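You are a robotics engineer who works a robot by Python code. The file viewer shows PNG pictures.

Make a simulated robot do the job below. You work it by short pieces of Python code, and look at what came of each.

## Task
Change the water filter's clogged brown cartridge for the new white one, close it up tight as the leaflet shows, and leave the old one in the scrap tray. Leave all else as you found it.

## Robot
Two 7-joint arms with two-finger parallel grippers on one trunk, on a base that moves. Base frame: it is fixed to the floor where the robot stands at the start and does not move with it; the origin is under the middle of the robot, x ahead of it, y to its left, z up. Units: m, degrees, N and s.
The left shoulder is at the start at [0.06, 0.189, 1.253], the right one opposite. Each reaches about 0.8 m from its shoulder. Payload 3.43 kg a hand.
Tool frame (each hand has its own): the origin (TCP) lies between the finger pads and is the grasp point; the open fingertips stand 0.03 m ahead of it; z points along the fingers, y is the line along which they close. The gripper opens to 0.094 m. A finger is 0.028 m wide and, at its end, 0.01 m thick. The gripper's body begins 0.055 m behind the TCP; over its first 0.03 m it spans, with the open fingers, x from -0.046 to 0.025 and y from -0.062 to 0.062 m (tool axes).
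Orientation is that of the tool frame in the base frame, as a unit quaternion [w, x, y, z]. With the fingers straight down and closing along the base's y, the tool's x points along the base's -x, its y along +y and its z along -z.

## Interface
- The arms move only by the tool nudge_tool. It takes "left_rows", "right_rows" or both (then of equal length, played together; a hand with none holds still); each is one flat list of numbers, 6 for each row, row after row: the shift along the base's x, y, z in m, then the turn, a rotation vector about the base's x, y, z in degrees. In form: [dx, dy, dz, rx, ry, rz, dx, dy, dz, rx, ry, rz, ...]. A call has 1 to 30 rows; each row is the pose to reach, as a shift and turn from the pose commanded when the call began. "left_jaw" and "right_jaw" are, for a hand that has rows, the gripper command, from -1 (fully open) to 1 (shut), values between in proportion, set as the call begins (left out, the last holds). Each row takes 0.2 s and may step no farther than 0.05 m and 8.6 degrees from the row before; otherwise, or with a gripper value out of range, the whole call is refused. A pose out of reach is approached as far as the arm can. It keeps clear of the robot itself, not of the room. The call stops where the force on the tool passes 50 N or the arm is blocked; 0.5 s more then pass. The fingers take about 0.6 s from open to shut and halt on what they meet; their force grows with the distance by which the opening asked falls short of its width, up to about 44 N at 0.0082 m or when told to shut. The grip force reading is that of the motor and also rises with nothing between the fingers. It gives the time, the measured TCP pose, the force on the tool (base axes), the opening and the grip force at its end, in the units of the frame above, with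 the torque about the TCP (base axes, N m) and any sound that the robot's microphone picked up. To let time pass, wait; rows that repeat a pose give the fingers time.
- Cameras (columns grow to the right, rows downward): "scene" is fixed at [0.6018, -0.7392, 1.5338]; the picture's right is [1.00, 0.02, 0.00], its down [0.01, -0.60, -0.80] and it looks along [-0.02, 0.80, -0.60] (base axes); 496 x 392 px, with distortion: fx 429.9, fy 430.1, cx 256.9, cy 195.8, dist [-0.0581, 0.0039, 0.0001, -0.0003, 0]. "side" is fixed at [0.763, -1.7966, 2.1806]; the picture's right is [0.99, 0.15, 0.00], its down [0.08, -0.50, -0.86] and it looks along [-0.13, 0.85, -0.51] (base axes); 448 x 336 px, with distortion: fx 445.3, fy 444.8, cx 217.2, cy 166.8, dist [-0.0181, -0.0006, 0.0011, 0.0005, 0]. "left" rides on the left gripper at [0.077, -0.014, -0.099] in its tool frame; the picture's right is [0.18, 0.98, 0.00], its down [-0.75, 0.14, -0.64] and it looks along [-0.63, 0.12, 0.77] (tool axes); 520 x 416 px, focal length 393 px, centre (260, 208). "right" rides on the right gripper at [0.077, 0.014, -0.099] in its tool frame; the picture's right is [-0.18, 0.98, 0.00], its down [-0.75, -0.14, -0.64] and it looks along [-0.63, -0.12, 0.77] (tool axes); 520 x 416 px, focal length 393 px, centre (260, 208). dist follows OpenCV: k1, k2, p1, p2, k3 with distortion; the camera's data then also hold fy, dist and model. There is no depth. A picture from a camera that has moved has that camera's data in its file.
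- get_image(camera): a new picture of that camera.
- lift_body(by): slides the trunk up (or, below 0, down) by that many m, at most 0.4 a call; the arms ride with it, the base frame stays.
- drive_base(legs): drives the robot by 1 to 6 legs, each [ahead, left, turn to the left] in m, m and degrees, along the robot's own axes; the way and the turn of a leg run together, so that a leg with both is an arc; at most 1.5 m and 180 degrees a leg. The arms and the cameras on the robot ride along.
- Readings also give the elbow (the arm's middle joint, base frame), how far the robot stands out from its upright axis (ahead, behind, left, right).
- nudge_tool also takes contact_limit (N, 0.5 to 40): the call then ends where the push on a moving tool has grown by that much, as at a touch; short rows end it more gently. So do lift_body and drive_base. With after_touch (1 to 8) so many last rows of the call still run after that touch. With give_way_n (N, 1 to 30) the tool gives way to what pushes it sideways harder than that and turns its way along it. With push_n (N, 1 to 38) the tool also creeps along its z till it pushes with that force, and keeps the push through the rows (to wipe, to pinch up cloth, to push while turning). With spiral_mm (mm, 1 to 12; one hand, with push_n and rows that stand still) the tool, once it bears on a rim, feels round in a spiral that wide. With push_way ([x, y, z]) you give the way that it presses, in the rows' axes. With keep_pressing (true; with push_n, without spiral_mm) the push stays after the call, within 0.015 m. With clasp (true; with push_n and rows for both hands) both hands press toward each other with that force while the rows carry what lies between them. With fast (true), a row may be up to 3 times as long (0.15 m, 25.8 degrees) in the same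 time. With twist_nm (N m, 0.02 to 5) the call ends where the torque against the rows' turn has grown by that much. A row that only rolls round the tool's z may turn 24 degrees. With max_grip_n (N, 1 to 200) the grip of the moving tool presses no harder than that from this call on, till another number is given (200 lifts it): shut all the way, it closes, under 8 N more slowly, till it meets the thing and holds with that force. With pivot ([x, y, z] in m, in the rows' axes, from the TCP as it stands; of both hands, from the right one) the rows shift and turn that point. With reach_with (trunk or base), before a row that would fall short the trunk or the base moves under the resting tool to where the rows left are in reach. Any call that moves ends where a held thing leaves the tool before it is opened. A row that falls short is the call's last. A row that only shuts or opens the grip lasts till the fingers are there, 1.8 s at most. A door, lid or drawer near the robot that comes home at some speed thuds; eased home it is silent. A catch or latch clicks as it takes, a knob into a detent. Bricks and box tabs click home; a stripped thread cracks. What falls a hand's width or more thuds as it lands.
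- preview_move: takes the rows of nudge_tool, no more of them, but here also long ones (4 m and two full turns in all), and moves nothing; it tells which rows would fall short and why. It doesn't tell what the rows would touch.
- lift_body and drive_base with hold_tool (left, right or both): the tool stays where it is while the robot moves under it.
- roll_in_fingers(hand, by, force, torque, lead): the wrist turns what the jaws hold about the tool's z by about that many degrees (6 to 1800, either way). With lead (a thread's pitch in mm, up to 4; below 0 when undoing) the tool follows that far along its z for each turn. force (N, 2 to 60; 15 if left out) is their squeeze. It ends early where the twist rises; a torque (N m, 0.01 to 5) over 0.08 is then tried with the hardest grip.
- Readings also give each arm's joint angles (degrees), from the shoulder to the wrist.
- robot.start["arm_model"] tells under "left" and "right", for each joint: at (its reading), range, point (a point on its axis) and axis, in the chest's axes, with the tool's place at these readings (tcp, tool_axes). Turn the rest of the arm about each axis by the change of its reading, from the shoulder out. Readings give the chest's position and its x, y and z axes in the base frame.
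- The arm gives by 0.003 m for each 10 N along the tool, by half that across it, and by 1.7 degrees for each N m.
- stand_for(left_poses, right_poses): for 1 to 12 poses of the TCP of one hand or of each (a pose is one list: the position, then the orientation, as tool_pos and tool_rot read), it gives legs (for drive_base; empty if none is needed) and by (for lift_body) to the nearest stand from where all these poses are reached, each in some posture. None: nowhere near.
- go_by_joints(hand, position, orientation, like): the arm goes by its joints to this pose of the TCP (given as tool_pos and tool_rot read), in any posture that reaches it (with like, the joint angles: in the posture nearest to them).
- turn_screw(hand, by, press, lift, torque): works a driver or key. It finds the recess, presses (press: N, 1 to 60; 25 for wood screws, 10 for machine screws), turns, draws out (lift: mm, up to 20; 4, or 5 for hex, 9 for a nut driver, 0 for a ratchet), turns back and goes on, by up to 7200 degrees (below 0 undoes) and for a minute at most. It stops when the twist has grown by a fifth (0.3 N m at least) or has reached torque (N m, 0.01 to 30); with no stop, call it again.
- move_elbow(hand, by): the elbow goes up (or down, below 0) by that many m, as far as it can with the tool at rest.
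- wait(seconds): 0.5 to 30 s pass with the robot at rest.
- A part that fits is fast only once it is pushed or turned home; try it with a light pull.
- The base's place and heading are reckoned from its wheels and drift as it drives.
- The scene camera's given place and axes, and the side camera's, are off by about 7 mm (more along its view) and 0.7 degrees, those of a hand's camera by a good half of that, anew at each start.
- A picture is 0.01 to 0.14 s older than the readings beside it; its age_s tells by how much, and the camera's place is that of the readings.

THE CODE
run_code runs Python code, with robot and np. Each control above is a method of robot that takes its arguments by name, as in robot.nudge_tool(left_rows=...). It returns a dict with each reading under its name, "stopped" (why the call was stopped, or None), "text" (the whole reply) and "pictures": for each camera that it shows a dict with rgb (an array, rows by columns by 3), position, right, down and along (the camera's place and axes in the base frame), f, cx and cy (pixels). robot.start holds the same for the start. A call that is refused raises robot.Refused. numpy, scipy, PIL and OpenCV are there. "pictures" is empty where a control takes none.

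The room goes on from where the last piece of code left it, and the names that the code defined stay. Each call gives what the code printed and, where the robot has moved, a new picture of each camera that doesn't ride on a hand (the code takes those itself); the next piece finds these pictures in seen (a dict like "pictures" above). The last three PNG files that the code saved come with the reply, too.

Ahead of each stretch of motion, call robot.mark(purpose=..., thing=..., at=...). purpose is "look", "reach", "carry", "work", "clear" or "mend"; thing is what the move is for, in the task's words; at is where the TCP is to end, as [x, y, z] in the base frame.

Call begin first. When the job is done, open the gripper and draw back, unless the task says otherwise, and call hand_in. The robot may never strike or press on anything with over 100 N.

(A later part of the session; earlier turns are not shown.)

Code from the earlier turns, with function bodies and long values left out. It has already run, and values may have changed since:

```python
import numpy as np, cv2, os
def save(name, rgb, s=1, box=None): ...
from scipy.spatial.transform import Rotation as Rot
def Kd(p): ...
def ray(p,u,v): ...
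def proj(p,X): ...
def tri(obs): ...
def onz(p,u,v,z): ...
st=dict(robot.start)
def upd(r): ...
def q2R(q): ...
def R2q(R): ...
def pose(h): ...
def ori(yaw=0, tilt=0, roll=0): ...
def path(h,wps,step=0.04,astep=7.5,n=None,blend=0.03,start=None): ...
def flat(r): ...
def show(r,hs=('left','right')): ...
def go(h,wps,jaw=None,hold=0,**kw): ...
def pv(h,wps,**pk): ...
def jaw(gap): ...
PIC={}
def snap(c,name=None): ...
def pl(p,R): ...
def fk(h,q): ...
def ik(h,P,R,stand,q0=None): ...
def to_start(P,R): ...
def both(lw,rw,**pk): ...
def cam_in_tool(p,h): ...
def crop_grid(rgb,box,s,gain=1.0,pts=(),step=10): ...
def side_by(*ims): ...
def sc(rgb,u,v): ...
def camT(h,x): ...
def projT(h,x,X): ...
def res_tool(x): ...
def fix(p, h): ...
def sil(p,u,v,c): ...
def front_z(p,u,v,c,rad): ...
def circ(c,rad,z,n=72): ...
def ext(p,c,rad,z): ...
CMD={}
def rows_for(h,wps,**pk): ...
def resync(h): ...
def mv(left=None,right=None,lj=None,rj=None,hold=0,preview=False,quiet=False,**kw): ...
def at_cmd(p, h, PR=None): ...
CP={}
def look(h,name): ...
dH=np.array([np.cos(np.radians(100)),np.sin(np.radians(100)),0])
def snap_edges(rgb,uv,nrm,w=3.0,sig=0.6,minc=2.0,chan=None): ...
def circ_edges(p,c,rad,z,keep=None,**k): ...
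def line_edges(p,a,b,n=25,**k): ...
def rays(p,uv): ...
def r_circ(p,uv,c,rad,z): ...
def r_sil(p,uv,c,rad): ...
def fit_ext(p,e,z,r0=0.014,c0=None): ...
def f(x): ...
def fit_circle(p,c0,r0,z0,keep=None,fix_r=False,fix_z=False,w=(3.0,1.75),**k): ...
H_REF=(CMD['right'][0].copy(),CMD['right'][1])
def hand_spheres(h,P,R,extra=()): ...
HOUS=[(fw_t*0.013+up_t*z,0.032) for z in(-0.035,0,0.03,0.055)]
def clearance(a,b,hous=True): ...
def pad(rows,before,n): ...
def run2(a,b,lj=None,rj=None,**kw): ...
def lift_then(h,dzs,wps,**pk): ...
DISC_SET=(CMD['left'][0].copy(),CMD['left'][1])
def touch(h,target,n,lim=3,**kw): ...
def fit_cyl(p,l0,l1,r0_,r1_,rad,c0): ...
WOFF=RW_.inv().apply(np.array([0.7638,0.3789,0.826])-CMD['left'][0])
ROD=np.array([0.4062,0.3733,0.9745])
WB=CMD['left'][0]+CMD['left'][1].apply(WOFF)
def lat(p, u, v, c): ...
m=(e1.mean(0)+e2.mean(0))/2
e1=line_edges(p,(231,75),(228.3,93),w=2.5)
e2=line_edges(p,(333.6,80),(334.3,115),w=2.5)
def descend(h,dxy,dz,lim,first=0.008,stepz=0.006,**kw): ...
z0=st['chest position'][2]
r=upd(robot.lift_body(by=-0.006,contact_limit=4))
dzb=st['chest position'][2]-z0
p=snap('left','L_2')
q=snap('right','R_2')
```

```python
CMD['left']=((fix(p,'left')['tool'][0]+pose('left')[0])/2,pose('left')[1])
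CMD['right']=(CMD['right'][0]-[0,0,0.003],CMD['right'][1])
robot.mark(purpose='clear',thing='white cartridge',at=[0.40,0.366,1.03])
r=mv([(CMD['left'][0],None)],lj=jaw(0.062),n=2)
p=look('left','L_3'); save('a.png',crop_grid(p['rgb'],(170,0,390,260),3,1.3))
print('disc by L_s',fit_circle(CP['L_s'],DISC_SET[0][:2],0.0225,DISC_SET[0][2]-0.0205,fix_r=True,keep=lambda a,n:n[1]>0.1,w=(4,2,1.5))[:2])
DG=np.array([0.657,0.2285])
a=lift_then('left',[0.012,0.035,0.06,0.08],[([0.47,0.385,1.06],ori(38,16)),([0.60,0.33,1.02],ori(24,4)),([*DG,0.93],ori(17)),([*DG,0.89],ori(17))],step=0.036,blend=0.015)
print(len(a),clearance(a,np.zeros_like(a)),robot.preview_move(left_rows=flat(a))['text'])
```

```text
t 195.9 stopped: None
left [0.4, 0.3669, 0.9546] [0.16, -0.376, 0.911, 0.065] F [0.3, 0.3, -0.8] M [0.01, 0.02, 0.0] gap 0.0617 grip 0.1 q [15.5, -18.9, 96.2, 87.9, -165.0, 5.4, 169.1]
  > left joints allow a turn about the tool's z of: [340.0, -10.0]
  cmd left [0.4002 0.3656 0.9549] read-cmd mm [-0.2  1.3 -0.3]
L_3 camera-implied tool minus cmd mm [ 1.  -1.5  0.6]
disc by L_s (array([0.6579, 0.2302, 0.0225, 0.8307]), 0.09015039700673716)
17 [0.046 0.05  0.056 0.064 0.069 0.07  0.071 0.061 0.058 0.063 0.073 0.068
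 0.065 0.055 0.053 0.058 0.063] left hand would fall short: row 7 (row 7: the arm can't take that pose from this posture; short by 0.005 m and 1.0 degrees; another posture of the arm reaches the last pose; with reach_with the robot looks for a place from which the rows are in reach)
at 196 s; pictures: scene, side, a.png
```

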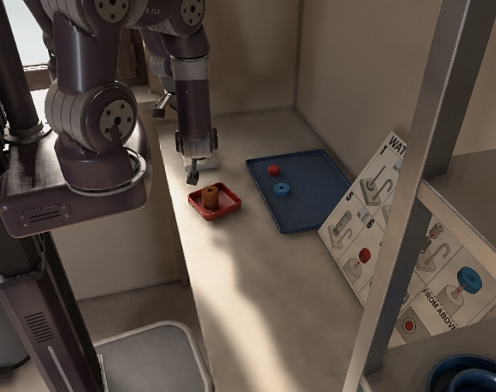

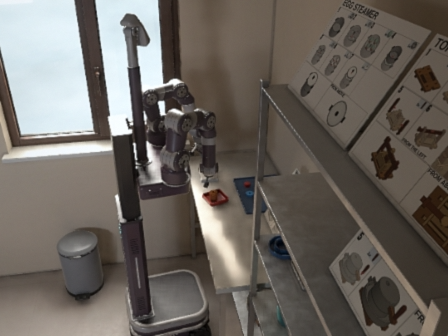

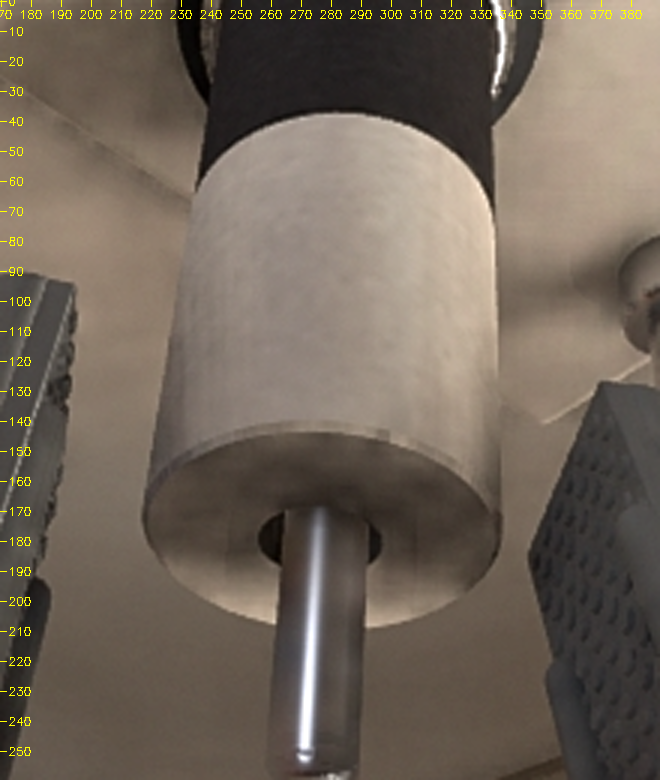

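```python
p0=CMD['left'][0]
a=np.array([[0,0,z,0,0,0] for z in (0.008,0.022,0.04,0.06,0.078,0.094,0.105)])
print(robot.preview_move(left_rows=flat(a))['text'])
r=run2(a,None)
a=rows_for('left',[([0.48,0.385,1.07],ori(38,14)),([0.60,0.33,1.02],ori(24,3)),([*DG,0.93],ori(17)),([*DG,0.89],ori(17))],step=0.036,blend=0.015)
print(len(a),clearance(a,np.zeros_like(a)).min(),robot.preview_move(left_rows=flat(a))['text'])
```

```text
every row is in reach
t 197.7 stopped: None
left [0.3991, 0.3666, 1.061] [0.161, -0.375, 0.911, 0.065] F [-0.3, 0.8, 0.9] M [0.02, 0.01, -0.03] gap 0.0617 grip 0.1 q [15.8, -12.0, 53.4, 121.0, -152.3, 2.8, 156.2]
  > left joints allow a turn about the tool's z of: [340.0, -140.0]
  cmd left [0.4002 0.3656 1.0599] read-cmd mm [-1.1  1.   1.1]
13 0.053 left hand would fall short: row 3 (row 3: the arm can't take that pose from this posture; short by 0.027 m and 3.0 degrees; another posture of the arm reaches the last pose; with reach_with the robot looks for a place from which the rows are in reach)
at 198 s; pictures: scene, side
```

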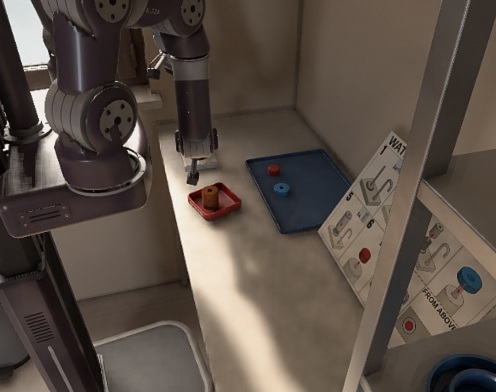

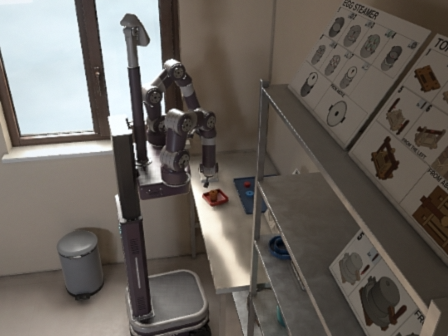

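```python
cp=np.array(st['chest position']); stand=(cp[0],cp[1],st['robot x, y, heading'][2],cp[2]); Rb=Rot.from_euler('z',stand[2],degrees=True)
q0=np.array(st['left_joint angles'])
B,rB=hand_spheres('right',*CMD['right'],HOUS)
for T,Rt in (([0.65,0.27,0.95],ori(18)),([0.657,0.2285,0.90],ori(17))):
    q1,e,_=ik('left',T,Rt,stand,q0=np.array([-14,45,35,72,0,28,8.])); print(np.round(q1),e)
    for s in np.linspace(0,1,9):
        P,Rm,pts=fk('left',q0+(q1-q0)*s); P=Rb.apply(P)+cp; Rw=Rb*Rot.from_matrix(Rm)
        A,rA=hand_spheres('left',P,Rw)
        print(round(s,2),P,Rw.apply([0,0,1]),round((np.linalg.norm(A[:,None]-B[None],axis=2)-rA[:,None]-rB[None]).min(),3))
```

```text
[-13.  49.  29.  65.   0.  36.   6.] 6.300159689750639e-05
0.0 [0.401  0.3641 1.0621] [ 0.2454  0.2426 -0.9386] 0.071
0.12 [0.4469 0.3932 1.0662] [ 0.2792  0.3234 -0.9041] 0.071
0.25 [0.4862 0.4152 1.0658] [ 0.2743  0.3943 -0.8771] 0.07
0.38 [0.5192 0.427  1.0592] [ 0.2361  0.4406 -0.8661] 0.073
0.5 [0.5472 0.4257 1.0457] [ 0.1758  0.4495 -0.8758] 0.075
0.62 [0.5722 0.4095 1.0255] [ 0.1078  0.4116 -0.905 ] 0.074
0.75 [0.5966 0.3775 1.0005] [ 0.0476  0.3222 -0.9455] 0.072
0.88 [0.6222 0.3303 0.9741] [ 0.0086  0.1824 -0.9832] 0.076
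1.0 [0.65 0.27 0.95] [ 0.  0. -1.] 0.072
[-18.  57.  29.  61.   0.  33.  10.] 8.988713133737124e-05
0.0 [0.401  0.3641 1.0621] [ 0.2454  0.2426 -0.9386] 0.071
0.12 [0.4502 0.3897 1.062 ] [ 0.2774  0.3101 -0.9094] 0.067
0.25 [0.4939 0.4071 1.0564] [ 0.2757  0.3688 -0.8877] 0.06
0.38 [0.5317 0.4134 1.0438] [ 0.2445  0.4065 -0.8803] 0.06
0.5 [0.5639 0.4063 1.0239] [ 0.1922  0.4119 -0.8907] 0.061
0.62 [0.5913 0.3842 0.9971] [ 0.1301  0.3764 -0.9173] 0.063
0.75 [0.6154 0.3465 0.9655] [ 0.0704  0.295  -0.9529] 0.06
0.88 [0.637  0.2939 0.9319] [ 0.0242  0.1676 -0.9856] 0.057
1.0 [0.657  0.2285 0.9   ] [ 0. -0. -1.] 0.06
at 198 s; pictures: none, as the robot has not moved
```

```python
T=[0.657,0.2285,0.905]
robot.mark(purpose='reach',thing='blue disc',at=[0.657,0.2285,0.855])
r=upd(robot.go_by_joints(hand='left',position=T,orientation=R2q(ori(17)),like=[float(v) for v in np.round(q1,1)])); show(r)
CMD['left']=(np.array(T),ori(17))
p=look('left','L_4'); save('a.png',crop_grid(p['rgb'],(170,0,390,200),5,1.3))
print(fit_circle(p,[0.657,0.229],0.0225,0.834,fix_z=True,keep=lambda a,n:n[1]>-0.2,w=(8,4,2,1.5))[:2])
```

```text
t 200.8 stopped: None
left [0.6568, 0.2269, 0.9047] [-0.001, -0.148, 0.989, 0.002] F [1.6, -0.1, -0.3] M [0.02, 0.01, 0.06] gap 0.0617 grip 0.0 q [-19.0, 72.7, -8.3, 86.6, -0.6, 29.0, 11.6]
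right [0.4353, 0.2019, 0.9981] [-0.335, 0.657, -0.548, -0.395] F [-0.1, -0.5, -0.7] M [-0.04, -0.01, -0.01] gap 0.0586 grip 25.1 q [-33.0, 10.4, 81.0, 88.6, -41.8, -62.3, -0.6]
L_4 camera-implied tool minus cmd mm [ 0.6 -0.8  0.2]
(array([0.6555, 0.2287, 0.0224, 0.834 ]), 0.06082973739234693)
at 201 s; pictures: scene, side, a.png
```

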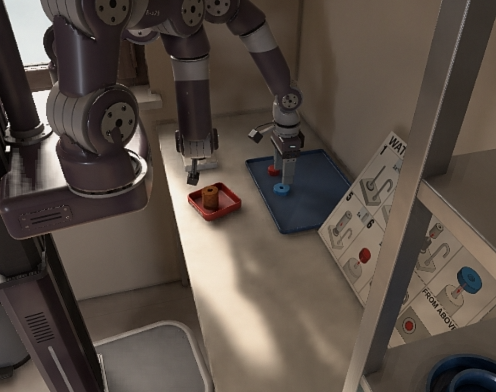

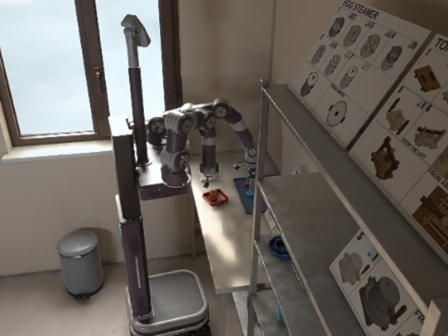

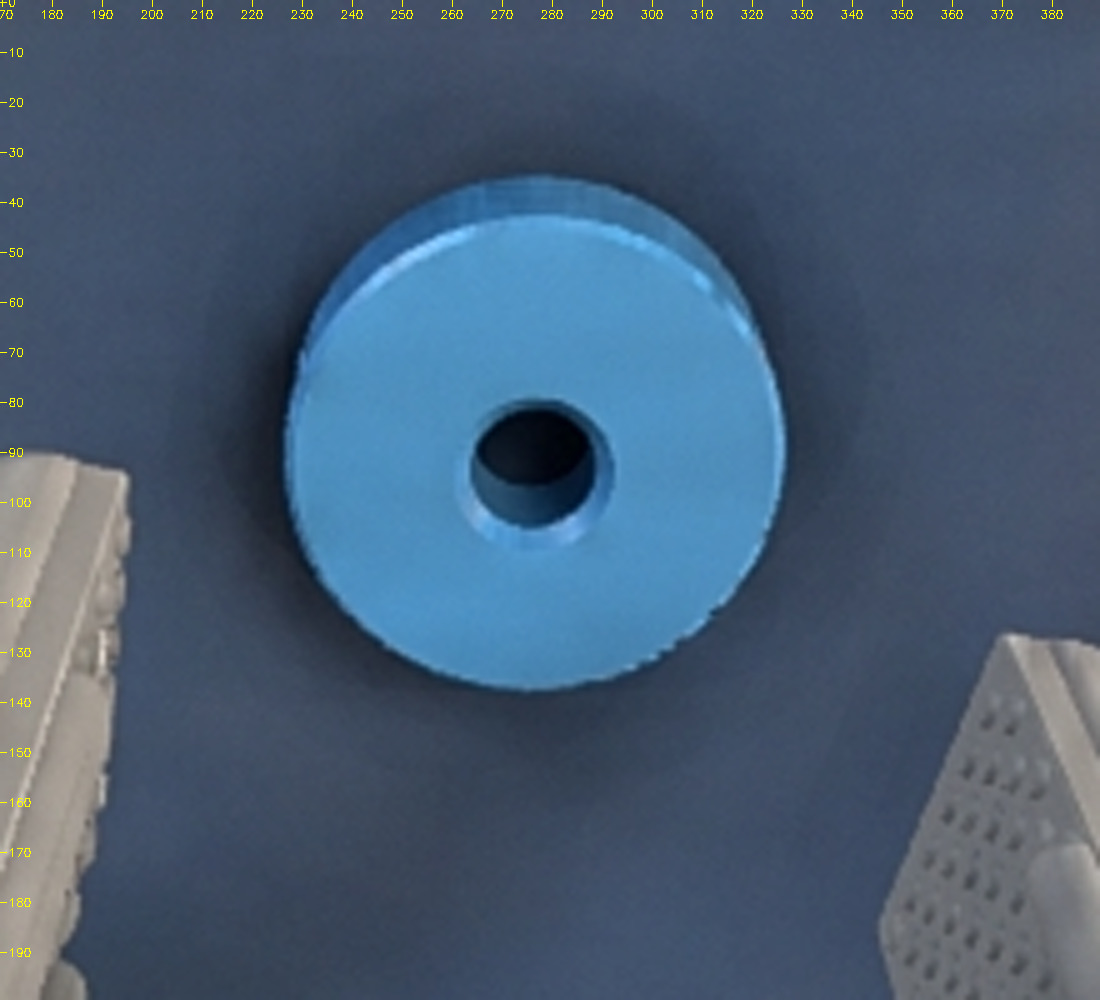

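```python
DG=np.array([0.6556,0.2287])
r=mv([([*DG,0.88],ori(17)),([*DG,0.8555],ori(17))],lj=jaw(0.056),step=0.016)
r=mv([([*DG,0.8555],ori(17))],lj=1,n=1,hold=1,max_grip_n=20)
p=look('left','L_5')
xd,rd,e=fit_circle(p,DG,0.0225,0.834,fix_r=True,keep=lambda a,n:n[1]>0.55 or (n[1]<-0.45),w=(3,1.5))
xh,rh,e2=fit_circle(p,DG,0.0073,0.835,fix_z=True,w=(4,2,1.5)); print(xd,rd,xh,rh)
save('c.png',crop_grid(p['rgb'],(200,60,360,220),4,1.3,pts=np.vstack([e,e2])))
if 0.042<st['left_finger_gap']<0.046:
    a=lift_then('left',[0.008,0.025],[([0.645,0.26,0.94],ori(20)),([0.53,0.38,1.035],ori(35)),([*ROD[:2],1.035],ori(45)),([*ROD[:2],1.021],ori(45))],step=0.036,blend=0.012)
    print(len(a),clearance(a,np.zeros_like(a)).min(),robot.preview_move(left_rows=flat(a))['text'])
    if clearance(a,np.zeros_like(a)).min()>0.03:
        robot.mark(purpose='carry',thing='blue disc',at=[0.4062,0.3733,0.977])
        r=run2(a,None)
        p=look('left','L_6'); q=look('right','R_6')
        save('a.png',crop_grid(p['rgb'],(160,0,400,220),5,1.3)); save('b.png',crop_grid(q['rgb'],(200,0,340,190),6,1.8))
```

```text
t 202.1 stopped: None
left [0.655, 0.228, 0.855] [-0.002, -0.147, 0.989, -0.002] F [-0.3, -0.1, 0.3] M [0.0, 0.01, 0.0] gap 0.0558 grip 0.1 q [-18.6, 79.7, -6.9, 80.7, 0.5, 26.7, 10.2]
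  > left joints allow a turn about the tool's z of: [180.0, -160.0]
  cmd left [0.6556 0.2287 0.8555] read-cmd mm [-0.6 -0.7 -0.5]
t 203.4 stopped: None
left [0.6549, 0.2278, 0.855] [0.0, -0.147, 0.989, 0.0] F [-0.6, -0.6, -0.5] M [-0.01, 0.02, 0.0] gap 0.0437 grip 20.9 q [-18.7, 79.6, -6.8, 80.8, -0.1, 26.4, 10.9]
  > left joints allow a turn about the tool's z of: [180.0, -160.0]
  cmd left [0.6556 0.2287 0.8555] read-cmd mm [-0.7 -0.9 -0.5]
L_5 camera-implied tool minus cmd mm [ 0.1 -0.6  1.3]
[0.6559 0.229  0.0225 0.8327] 0.044466055189935905 [0.6551 0.2285 0.0071 0.835 ] 0.06091974707339836
15 0.057 every row is in reach
t 207.0 stopped: None
left [0.4042, 0.3755, 1.0211] [0.001, -0.381, 0.925, -0.001] F [0.0, -0.2, 0.0] M [0.01, -0.02, 0.01] gap 0.0437 grip 21.2 q [17.5, 32.5, 4.4, 132.5, 1.0, 10.5, 1.4]
  > left joints allow a turn about the tool's z of: [170.0, -170.0]
  cmd left [0.4062 0.3733 1.021 ] read-cmd mm [-2.   2.2  0.1]
L_6 camera-implied tool minus cmd mm [-1.2  1.2  0.7]
R_6 camera-implied tool minus cmd mm [-2.3  2.9 -0.6]
at 207 s; pictures: scene, side, c.png, a.png, b.png
```

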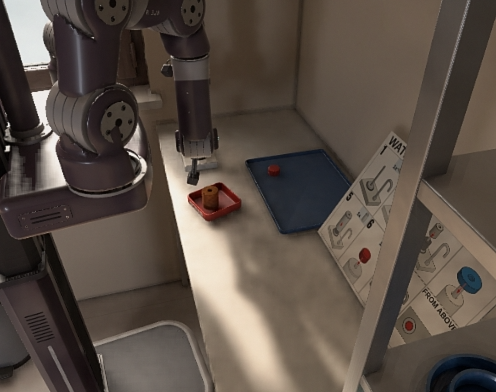

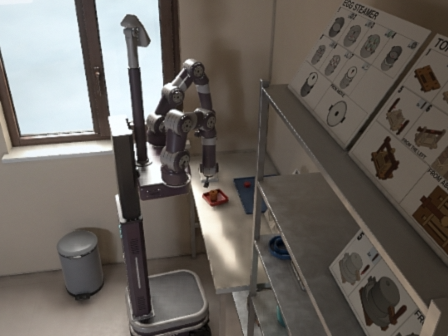

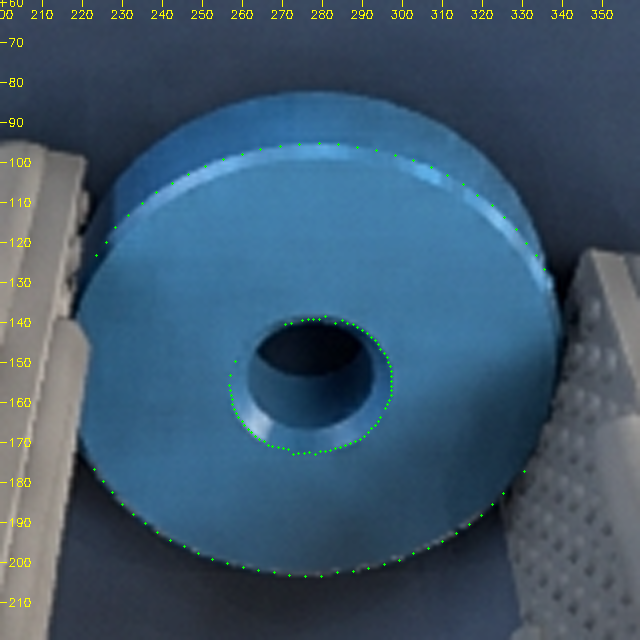

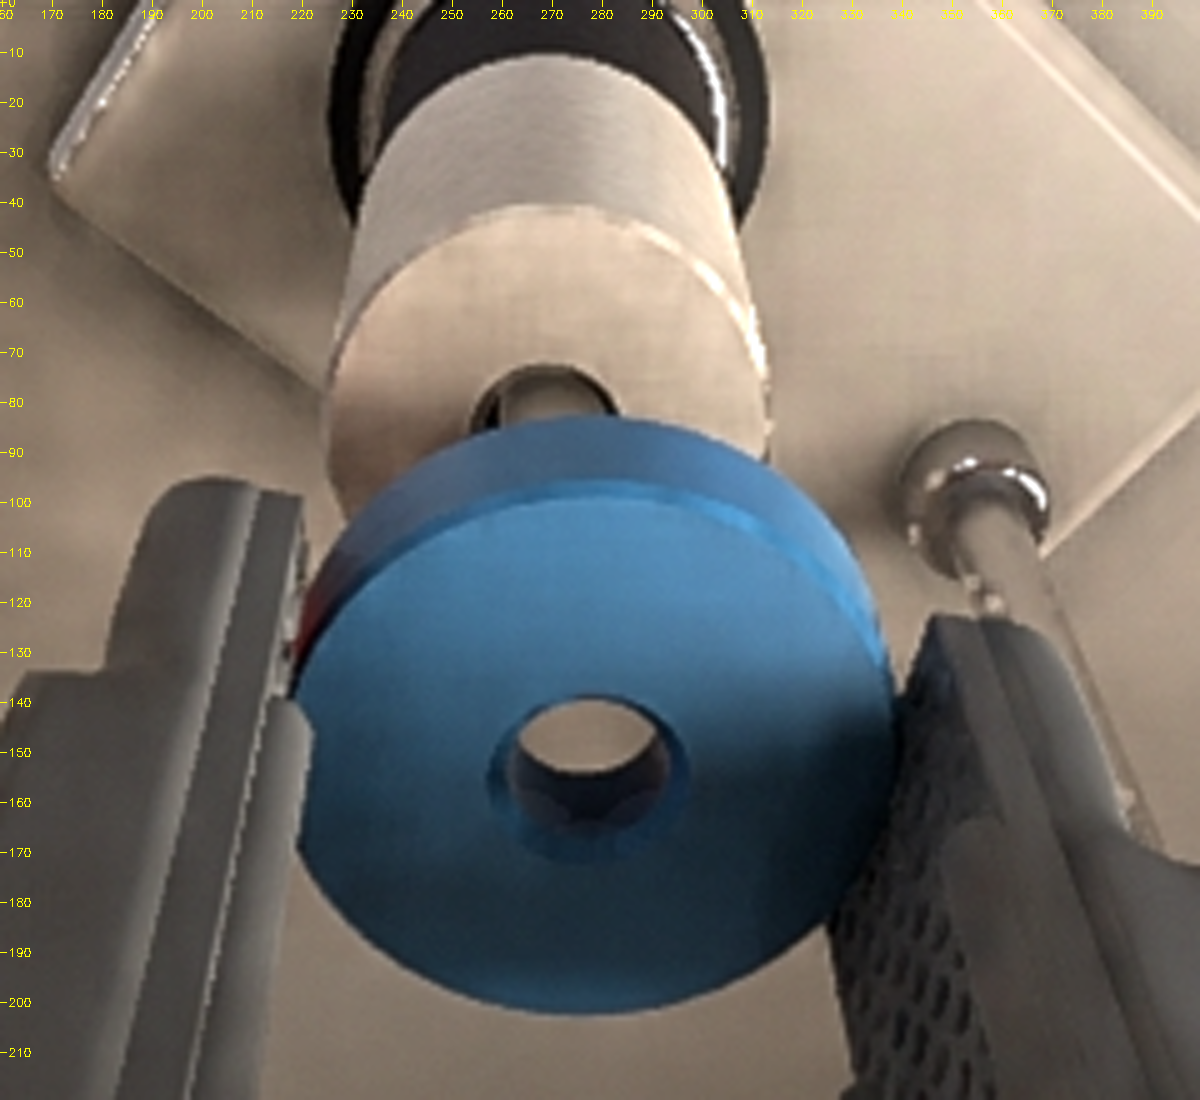

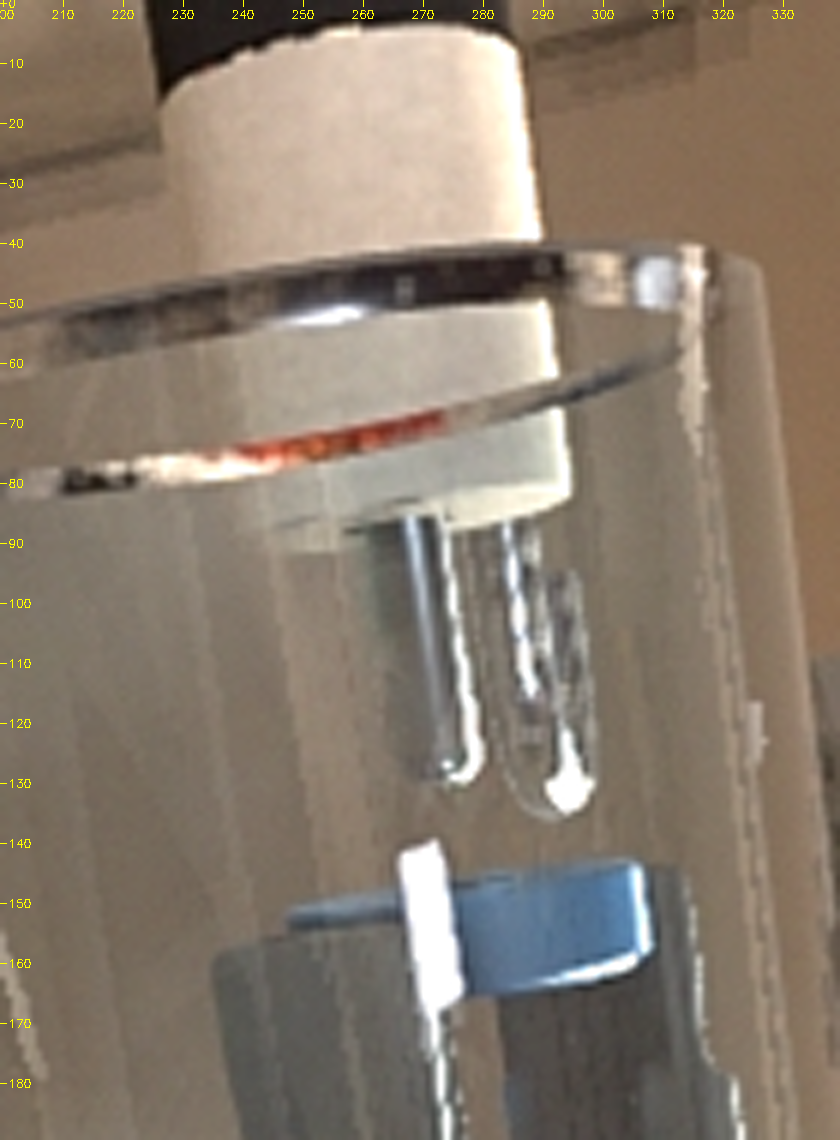

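```python
p=CP['L_6']; q=CP['R_6']; P=CMD['left'][0]
xd,rd,e=fit_circle(p,P[:2],0.0225,P[2]-0.0228,fix_r=True,keep=lambda a,n:n[1]>0.55 or (n[1]<-0.45),w=(3,1.5)); print('disc',xd,rd)
x=fit_ext(p,[224.7,313.8,40.2,np.nan],0.9425,0.0207); print('white top',x, front_z(p,270,10,x,0.0207))
print('rod left',(lat(p,259.3,83,xd)[0]+lat(p,280.7,82,xd)[0])/2,lat(p,270,82,xd)[1])
print('right: disc',lat(q,247.3,152,xd),lat(q,307,145,xd))
print('right: rod',lat(q,265.3,123,xd),lat(q,279.8,122,xd),lat(q,273,130.5,xd))
```

```text
disc [0.4064 0.3739 0.0225 0.9975] 0.04800013604172246
white top [0.4073 0.3708 0.0206] 0.8934199122800464
rod left -1.9543639177195231 [-0.8509  0.5253]
right: disc (np.float64(-21.1939596742609), array([-0.9988, -0.0483]), np.float64(0.9875657019224734)) (np.float64(23.801950983388977), array([-0.9803, -0.1977]), np.float64(0.9893856630002096))
right: rod (np.float64(-4.4952119675819375), array([-0.9946, -0.1041]), np.float64(0.9686185447858863)) (np.float64(6.251957145605492), array([-0.9902, -0.1398]), np.float64(0.9696036022881622)) (np.float64(0.3317502210865208), array([-0.9928, -0.1201]), np.float64(0.9749305188800845))
at 207 s; pictures: none, as the robot has not moved
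```

```python
robot.mark(purpose='carry',thing='blue disc',at=[0.407,0.3706,0.977])
r=descend('left',[0.0008,-0.0027],-0.05,5,first=0.004,stepz=0.005)
p=look('left','L_7'); q=look('right','R_7')
save('a.png',crop_grid(p['rgb'],(160,0,400,220),4,1.3)); save('b.png',crop_grid(q['rgb'],(200,0,340,150),6,1.8))
```

```text
t 208.6 stopped: stopped in row 5 (left hand): the force on the tool changed by as much as was asked; the commanded pose now lies on the row's line, as far along as the tool got
left [0.4057, 0.3722, 1.0053] [0.001, -0.381, 0.925, -0.001] F [-1.0, 1.2, 1.1] M [0.04, 0.05, -0.02] gap 0.0437 grip 21.0 q [16.6, 34.9, 5.9, 131.6, 0.9, 7.6, 2.4]
  > left joints allow a turn about the tool's z of: [180.0, -170.0]
  > stopped in row 5 (left hand): the force on the tool changed by as much as was asked; the commanded pose now lies on the row's line, as far along as the tool got
  cmd left [0.407  0.3706 1.0053] read-cmd mm [-1.3  1.6  0. ]
L_7 camera-implied tool minus cmd mm [1.2 0.1 0.5]
R_7 camera-implied tool minus cmd mm [-2.3  3.1 -0.6]
at 209 s; pictures: scene, side, a.png, b.png
```

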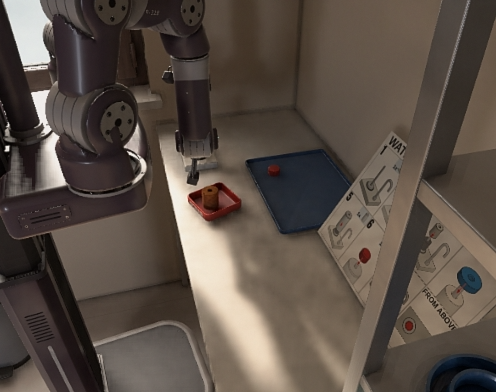

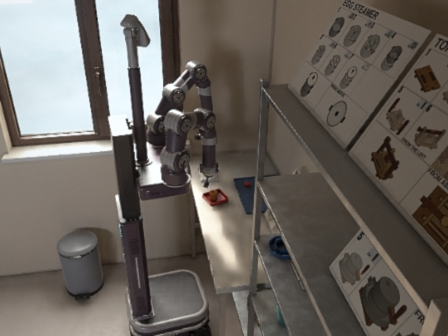

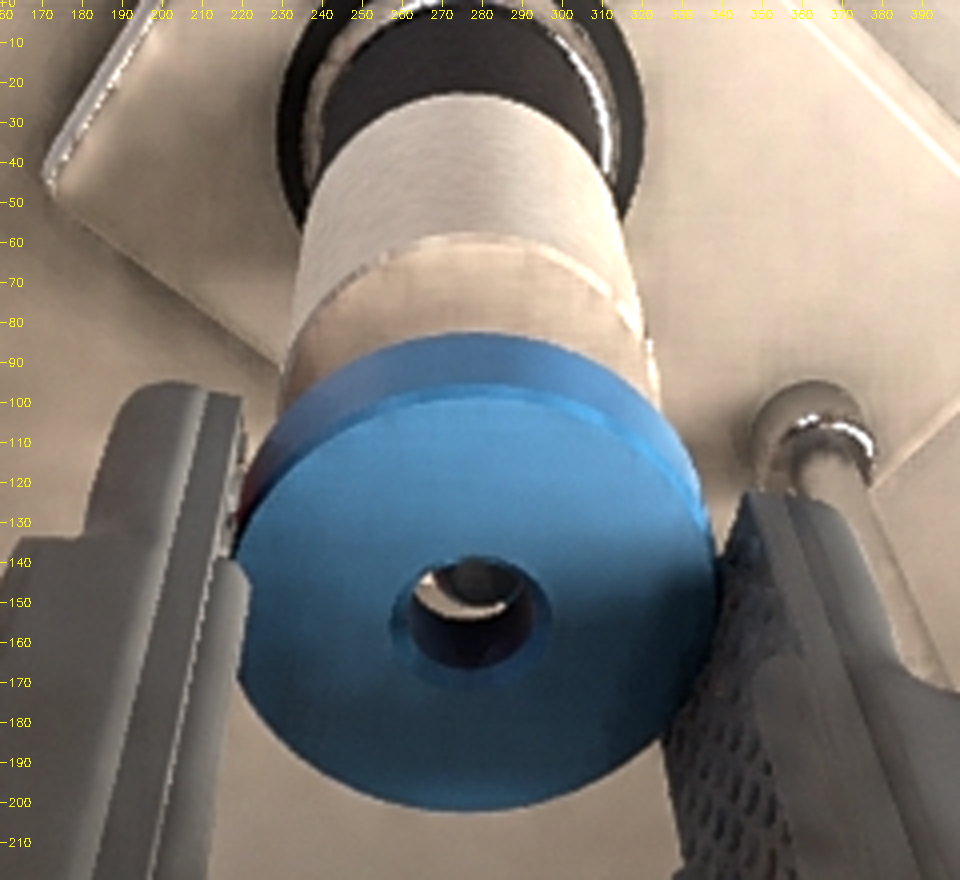

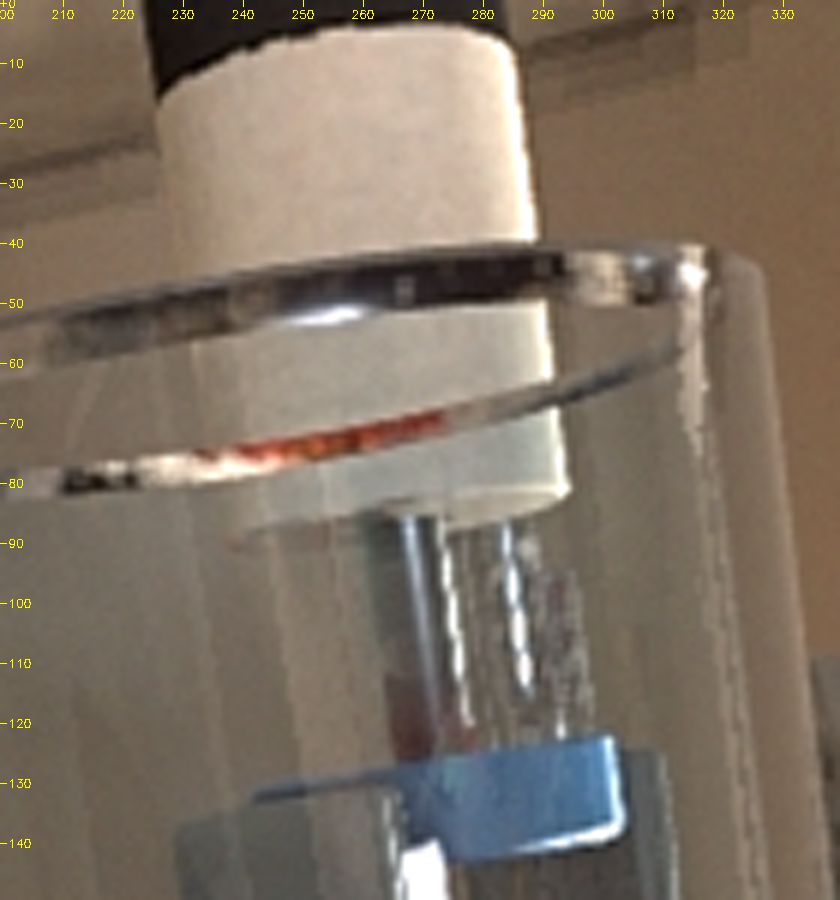

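```python
p=CP['L_7']; q=CP['R_7']; P=CMD['left'][0]
xd,rd,e=fit_circle(p,P[:2],0.0225,P[2]-0.0228,fix_r=True,keep=lambda a,n:n[1]>0.55 or (n[1]<-0.45),w=(3,1.5)); print('disc',xd,rd)
xw,rw_,e=fit_circle(p,P[:2],0.0207,0.8945,fix_r=True,fix_z=True,keep=lambda a,n:n[1]<-0.5,w=(5,2,1.5)); print('white bottom',xw,rw_)
print('rod tip',[onz(p,281,143,z) for z in (0.973,0.9745)])
print('right: disc',lat(q,241.3,132,xd)[0],lat(q,302,124,xd)[0],'rod',lat(q,264,118,xd)[0],lat(q,278.7,118,xd)[0])
r=descend('left',[-0.0007,0.0008],-0.034,6,first=0.002,stepz=0.004)
p=look('left','L_8'); q=look('right','R_8')
save('a.png',crop_grid(p['rgb'],(160,0,400,220),4,1.3)); save('b.png',crop_grid(q['rgb'],(200,0,340,150),6,1.8))
```

```text
disc [0.4072 0.3713 0.0225 0.9818] 0.05105261707499635
white bottom [0.4064 0.3714 0.0207 0.8945] 0.04689819429800485
rod tip [array([0.4062, 0.3725, 0.973 ]), array([0.4057, 0.3718, 0.9745])]
right: disc -22.50176903351253 22.503469403911513 rod -4.364482908174768 6.29864281579059
t 210.9 stopped: stopped in row 9 (left hand): the force on the tool changed by as much as was asked; the commanded pose now lies on the row's line, as far along as the tool got
left [0.4059, 0.3729, 0.9768] [0.001, -0.381, 0.925, -0.001] F [-0.1, -0.3, 0.1] M [0.0, 0.0, 0.01] gap 0.0437 grip 21.6 q [17.0, 39.3, 8.3, 129.1, 3.3, 3.3, -0.4]
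  > left joints allow a turn about the tool's z of: [180.0, -180.0]
  > stopped in row 9 (left hand): the force on the tool changed by as much as was asked; the commanded pose now lies on the row's line, as far along as the tool got
  cmd left [0.4063 0.3714 0.9768] read-cmd mm [-0.4  1.5  0. ]
L_8 camera-implied tool minus cmd mm [ 0.8  0.1 -0.8]
R_8 camera-implied tool minus cmd mm [-2.1  3.  -0.6]
at 211 s; pictures: scene, side, a.png, b.png
```

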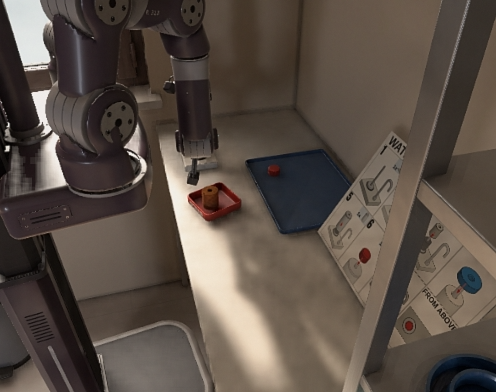

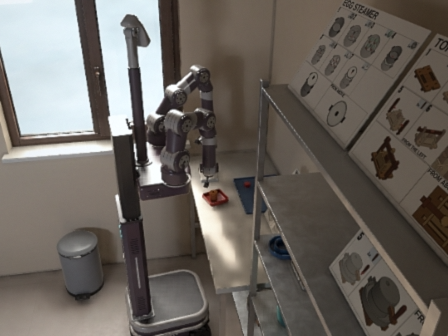

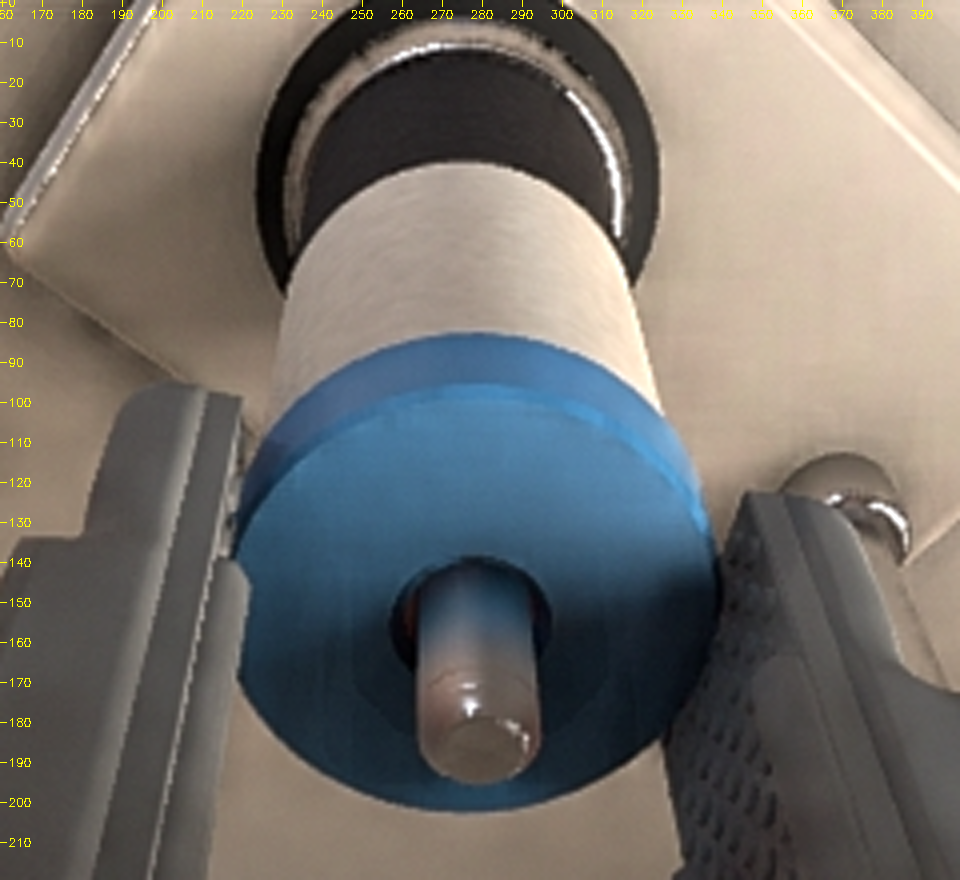

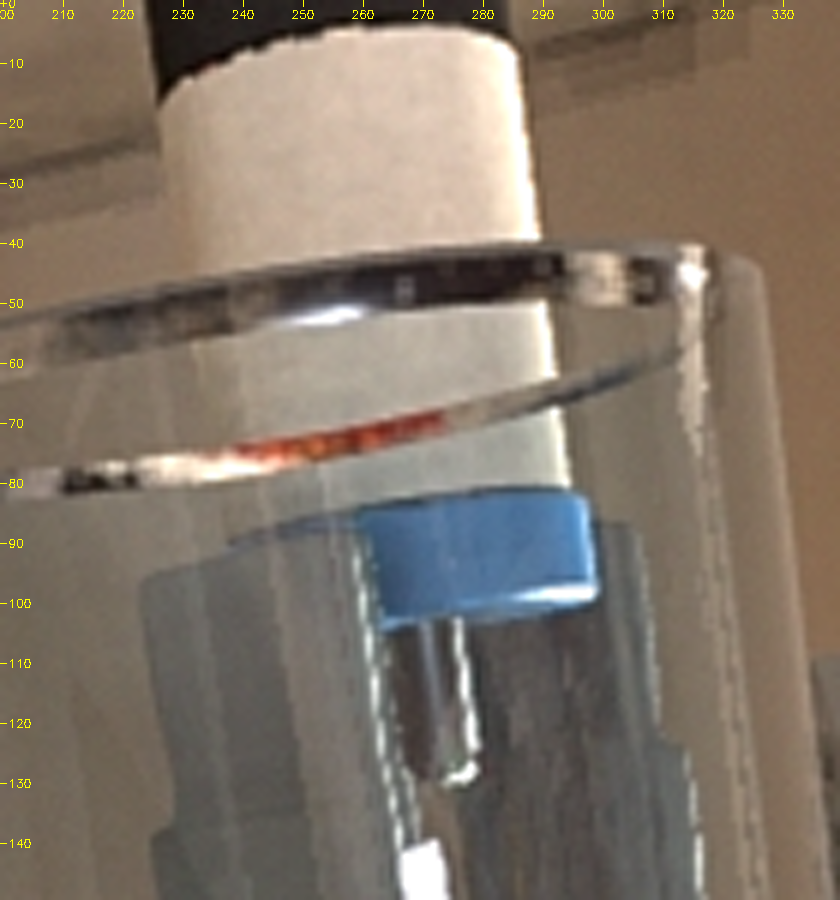

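```python
robot.mark(purpose='clear',thing='blue disc',at=[0.406,0.371,1.03])
r=mv([(CMD['left'][0],None)],lj=jaw(0.058),n=2)
look('left','L_9')
KG=np.array([0.6338,0.3148])
a=lift_then('left',[0.008,0.025,0.045],[([0.44,0.385,1.04],ori(42)),([0.55,0.38,1.02],ori(30)),([*KG,0.94],ori(17)),([*KG,0.895],ori(17))],step=0.036,blend=0.012)
HT=H_REF[0].copy(); HT[2]=1.04
b=rows_for('right',[(CMD['right'][0]+0.05*dH+[0,0,0.043],None),(HT,H_REF[1])],step=0.028,blend=0.02)
n=len(a)+3; b=pad(b,n-len(b),n); a=pad(a,0,n)
print(n,clearance(a,b),robot.preview_move(left_rows=flat(a),right_rows=flat(b))['text'])
if clearance(a,b).min()>0.03:
    robot.mark(purpose='carry',thing='filter housing',at=[float(v) for v in HT])
    r=run2(a,b,lj=jaw(0.05))
    p=look('left','L_10'); q=look('right','R_10')
    save('a.png',crop_grid(p['rgb'],(200,30,360,190),4,1.3)); save('b.png',crop_grid(q['rgb'],(130,0,370,150),5,1.8))
```

```text
t 212.3 stopped: None
left [0.4048, 0.3731, 0.9769] [0.0, -0.381, 0.925, -0.002] F [-0.1, 0.1, -0.9] M [-0.03, 0.01, 0.0] gap 0.0579 grip 0.2 q [16.9, 39.2, 8.4, 129.1, 3.5, 3.3, -0.6]
  > left joints allow a turn about the tool's z of: [180.0, -180.0]
  cmd left [0.4063 0.3714 0.9768] read-cmd mm [-1.5  1.7  0.1]
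L_9 camera-implied tool minus cmd mm [-0.9  0.5  0.5]
17 [0.064 0.07  0.08  0.083 0.086 0.081 0.081 0.086 0.079 0.067 0.055 0.053
 0.06  0.069 0.072 0.075 0.077] every row is in reach
t 216.2 stopped: None
left [0.6345, 0.3149, 0.8943] [-0.002, -0.147, 0.989, 0.0] F [-0.1, 0.1, -0.6] M [0.02, 0.04, -0.04] gap 0.0499 grip 0.0 q [-8.0, 69.7, -0.1, 82.8, 0.0, 27.5, -0.1]
right [0.4059, 0.359, 1.04] [-0.336, 0.657, -0.548, -0.394] F [0.0, 0.3, -0.7] M [-0.02, -0.02, 0.01] gap 0.0586 grip 26.1 q [-50.6, 21.7, 63.5, 72.3, -32.6, -42.5, 12.8]
  > left joints allow a turn about the tool's z of: [170.0, -170.0]
  > right joints allow a turn about the tool's z of: [160.0, -200.0]
  cmd left [0.6338 0.3148 0.895 ] read-cmd mm [ 0.7  0.1 -0.7]
  cmd right [0.4081 0.3581 1.04  ] read-cmd mm [-2.2  0.9  0. ]
L_10 camera-implied tool minus cmd mm [ 1.4 -1.2 -0.5]
R_10 camera-implied tool minus cmd mm [-2.5  0.7 -1. ]
at 216 s; pictures: scene, side, a.png, b.png
```

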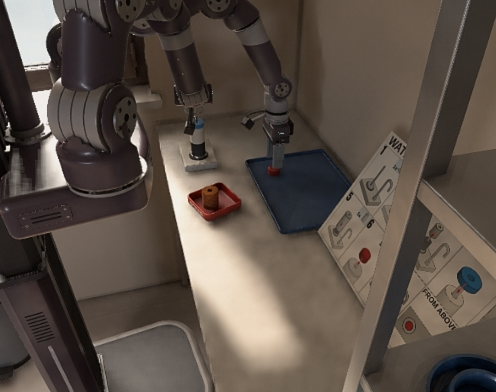

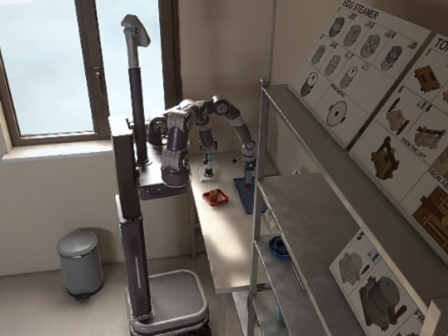

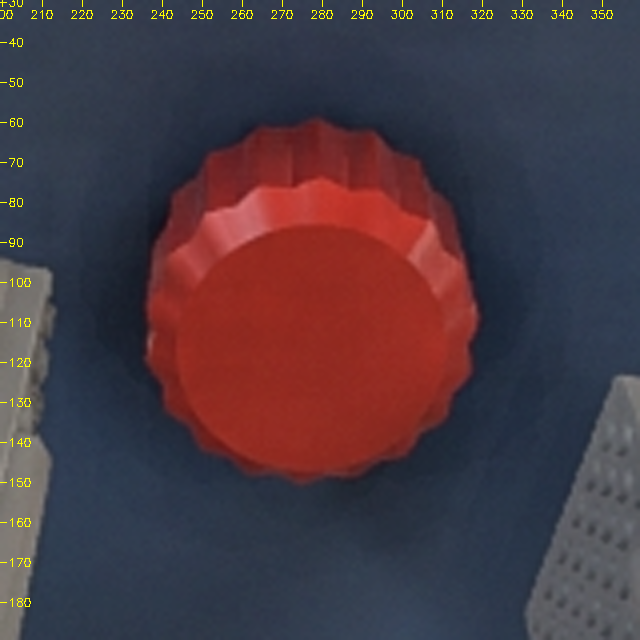

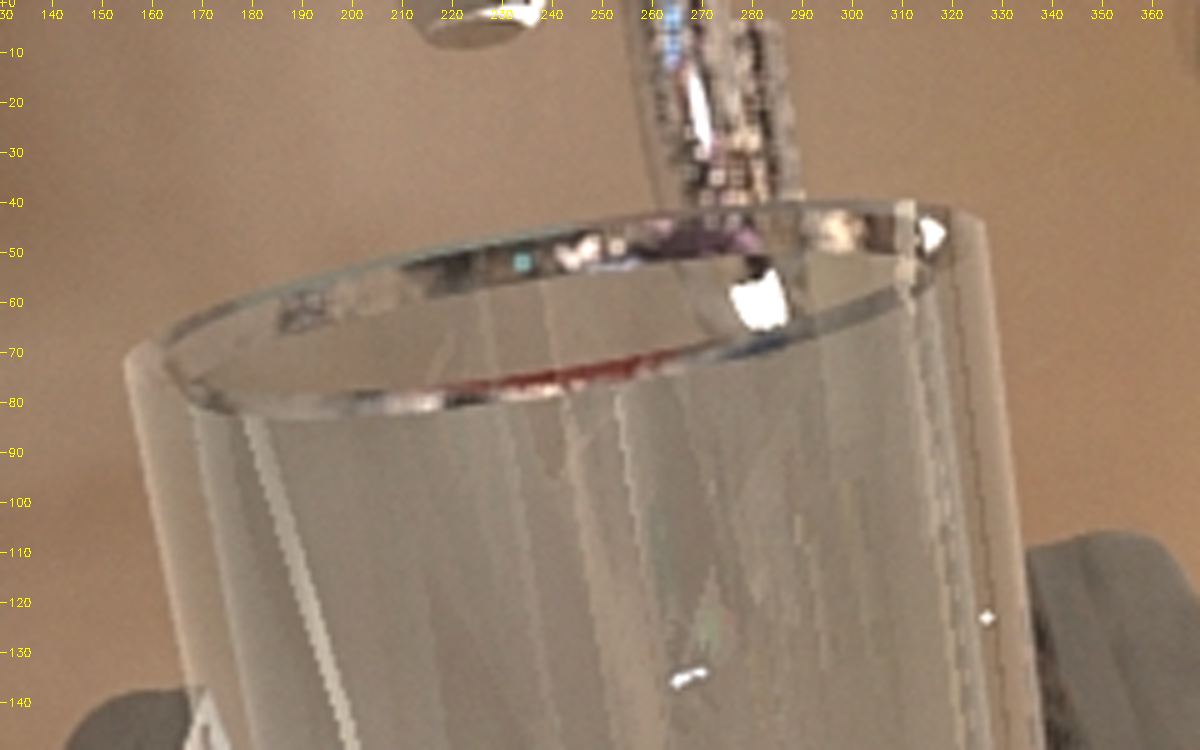

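```python
q=CP['R_10']
def housing_axis(q):
    P=q['tool'][0]; return fit_cyl(q,(156.5,82),(166,130),(327.3,52),(334,105),0.0285,(P+0.013*dH)[:2])
ch,res,ne=housing_axis(q); print('housing',ch,res,ne,'mouth z',front_z(q,240,46,ch,0.0285))
print('rod',lat(q,212,2,ch),lat(q,238.5,-1,ch),lat(q,226,5,ch))
qn=CP['R_n']; chn,res,ne=housing_axis(qn); cb=fit_cyl(qn,(199.5,182),(217,285),(315.5,165),(330,275),0.0207,chn); print('at removal: housing',chn,'stack',cb)
off=(lat(q,212,2,ch)[0]+lat(q,238.5,-1,ch)[0])/2; nn=lat(q,226,5,ch)[1]; d=nn*off/1000; print(d)
```

```text
housing [0.4049 0.3723] 0.03166240456426925 50 mouth z 0.9945598327670674
rod (np.float64(-6.057093748365419), array([-0.9997, -0.0236]), np.float64(0.9740862651190189)) (np.float64(2.573882122884185), array([-0.9963, -0.0861]), np.float64(0.974430395061451)) (np.float64(-1.7385305209458333), array([-0.9985, -0.0549]), np.float64(0.9755842581435449))
at removal: housing [0.4048 0.3726] stack (array([0.4054, 0.373 ]), 0.06320688019813628, 49)
[0.0017 0.0001]
at 216 s; pictures: none, as the robot has not moved
```

```python
p=CP['L_10']; x=fit_ext(p,[243.5,310.7,85.5,146.7],0.847,c0=KG); xk,rk,e=fit_circle(p,x[:2],0.0138,0.847,fix_r=True,w=(2,1.5)); print(x,xk,rk)
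zs=-np.r_[0.006:0.1261:0.008]; zs[-1]=-0.126
b=np.array([[0.0016,0,z,0,0,0] for z in zs])
KT=np.array([xk[0],xk[1],xk[3]+0.0143])
a=pad(rows_for('left',[(KT+[0,0,0.02],ori(17)),(KT,ori(17))],n=8),0,len(b)); print(KT,len(b))
robot.mark(purpose='carry',thing='filter housing',at=[0.409,0.358,0.893])
r=run2(a,b,lj=jaw(0.046),contact_limit=5)
p=look('left','L_11'); q=look('right','R_11')
save('b.png',crop_grid(q['rgb'],(130,0,370,310),4,1.8))
ch,res,ne=housing_axis(q); print('housing',ch,res,ne)
```

```text
[0.6325 0.3148 0.0136] [0.633  0.3152 0.0138 0.8462] 0.06927450316350676
[0.633  0.3152 0.8605] 16
t 221.7 stopped: None
left [0.6337, 0.3156, 0.8604] [-0.002, -0.147, 0.989, 0.0] F [-0.2, 0.4, -0.7] M [-0.01, 0.0, 0.01] gap 0.0459 grip 0.1 q [-7.8, 74.7, 0.6, 78.8, 0.1, 25.8, -0.4]
right [0.4092, 0.3599, 0.9145] [-0.336, 0.657, -0.548, -0.394] F [0.3, 0.2, -0.2] M [-0.01, 0.0, -0.01] gap 0.0586 grip 25.3 q [-50.3, 48.4, 62.3, 54.6, -29.1, -49.2, 7.4]
  > left joints allow a turn about the tool's z of: [170.0, -170.0]
  > right joints allow a turn about the tool's z of: [170.0, -190.0]
  cmd left [0.633  0.3152 0.8605] read-cmd mm [ 0.7  0.4 -0.1]
  cmd right [0.4097 0.3581 0.914 ] read-cmd mm [-0.5  1.8  0.5]
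L_11 camera-implied tool minus cmd mm [ 0.6 -0.8  1.4]
R_11 camera-implied tool minus cmd mm [-1.8  2.5 -0.6]
housing [0.4065 0.3723] 0.023693786504450087 50
at 222 s; pictures: scene, side, b.png
```

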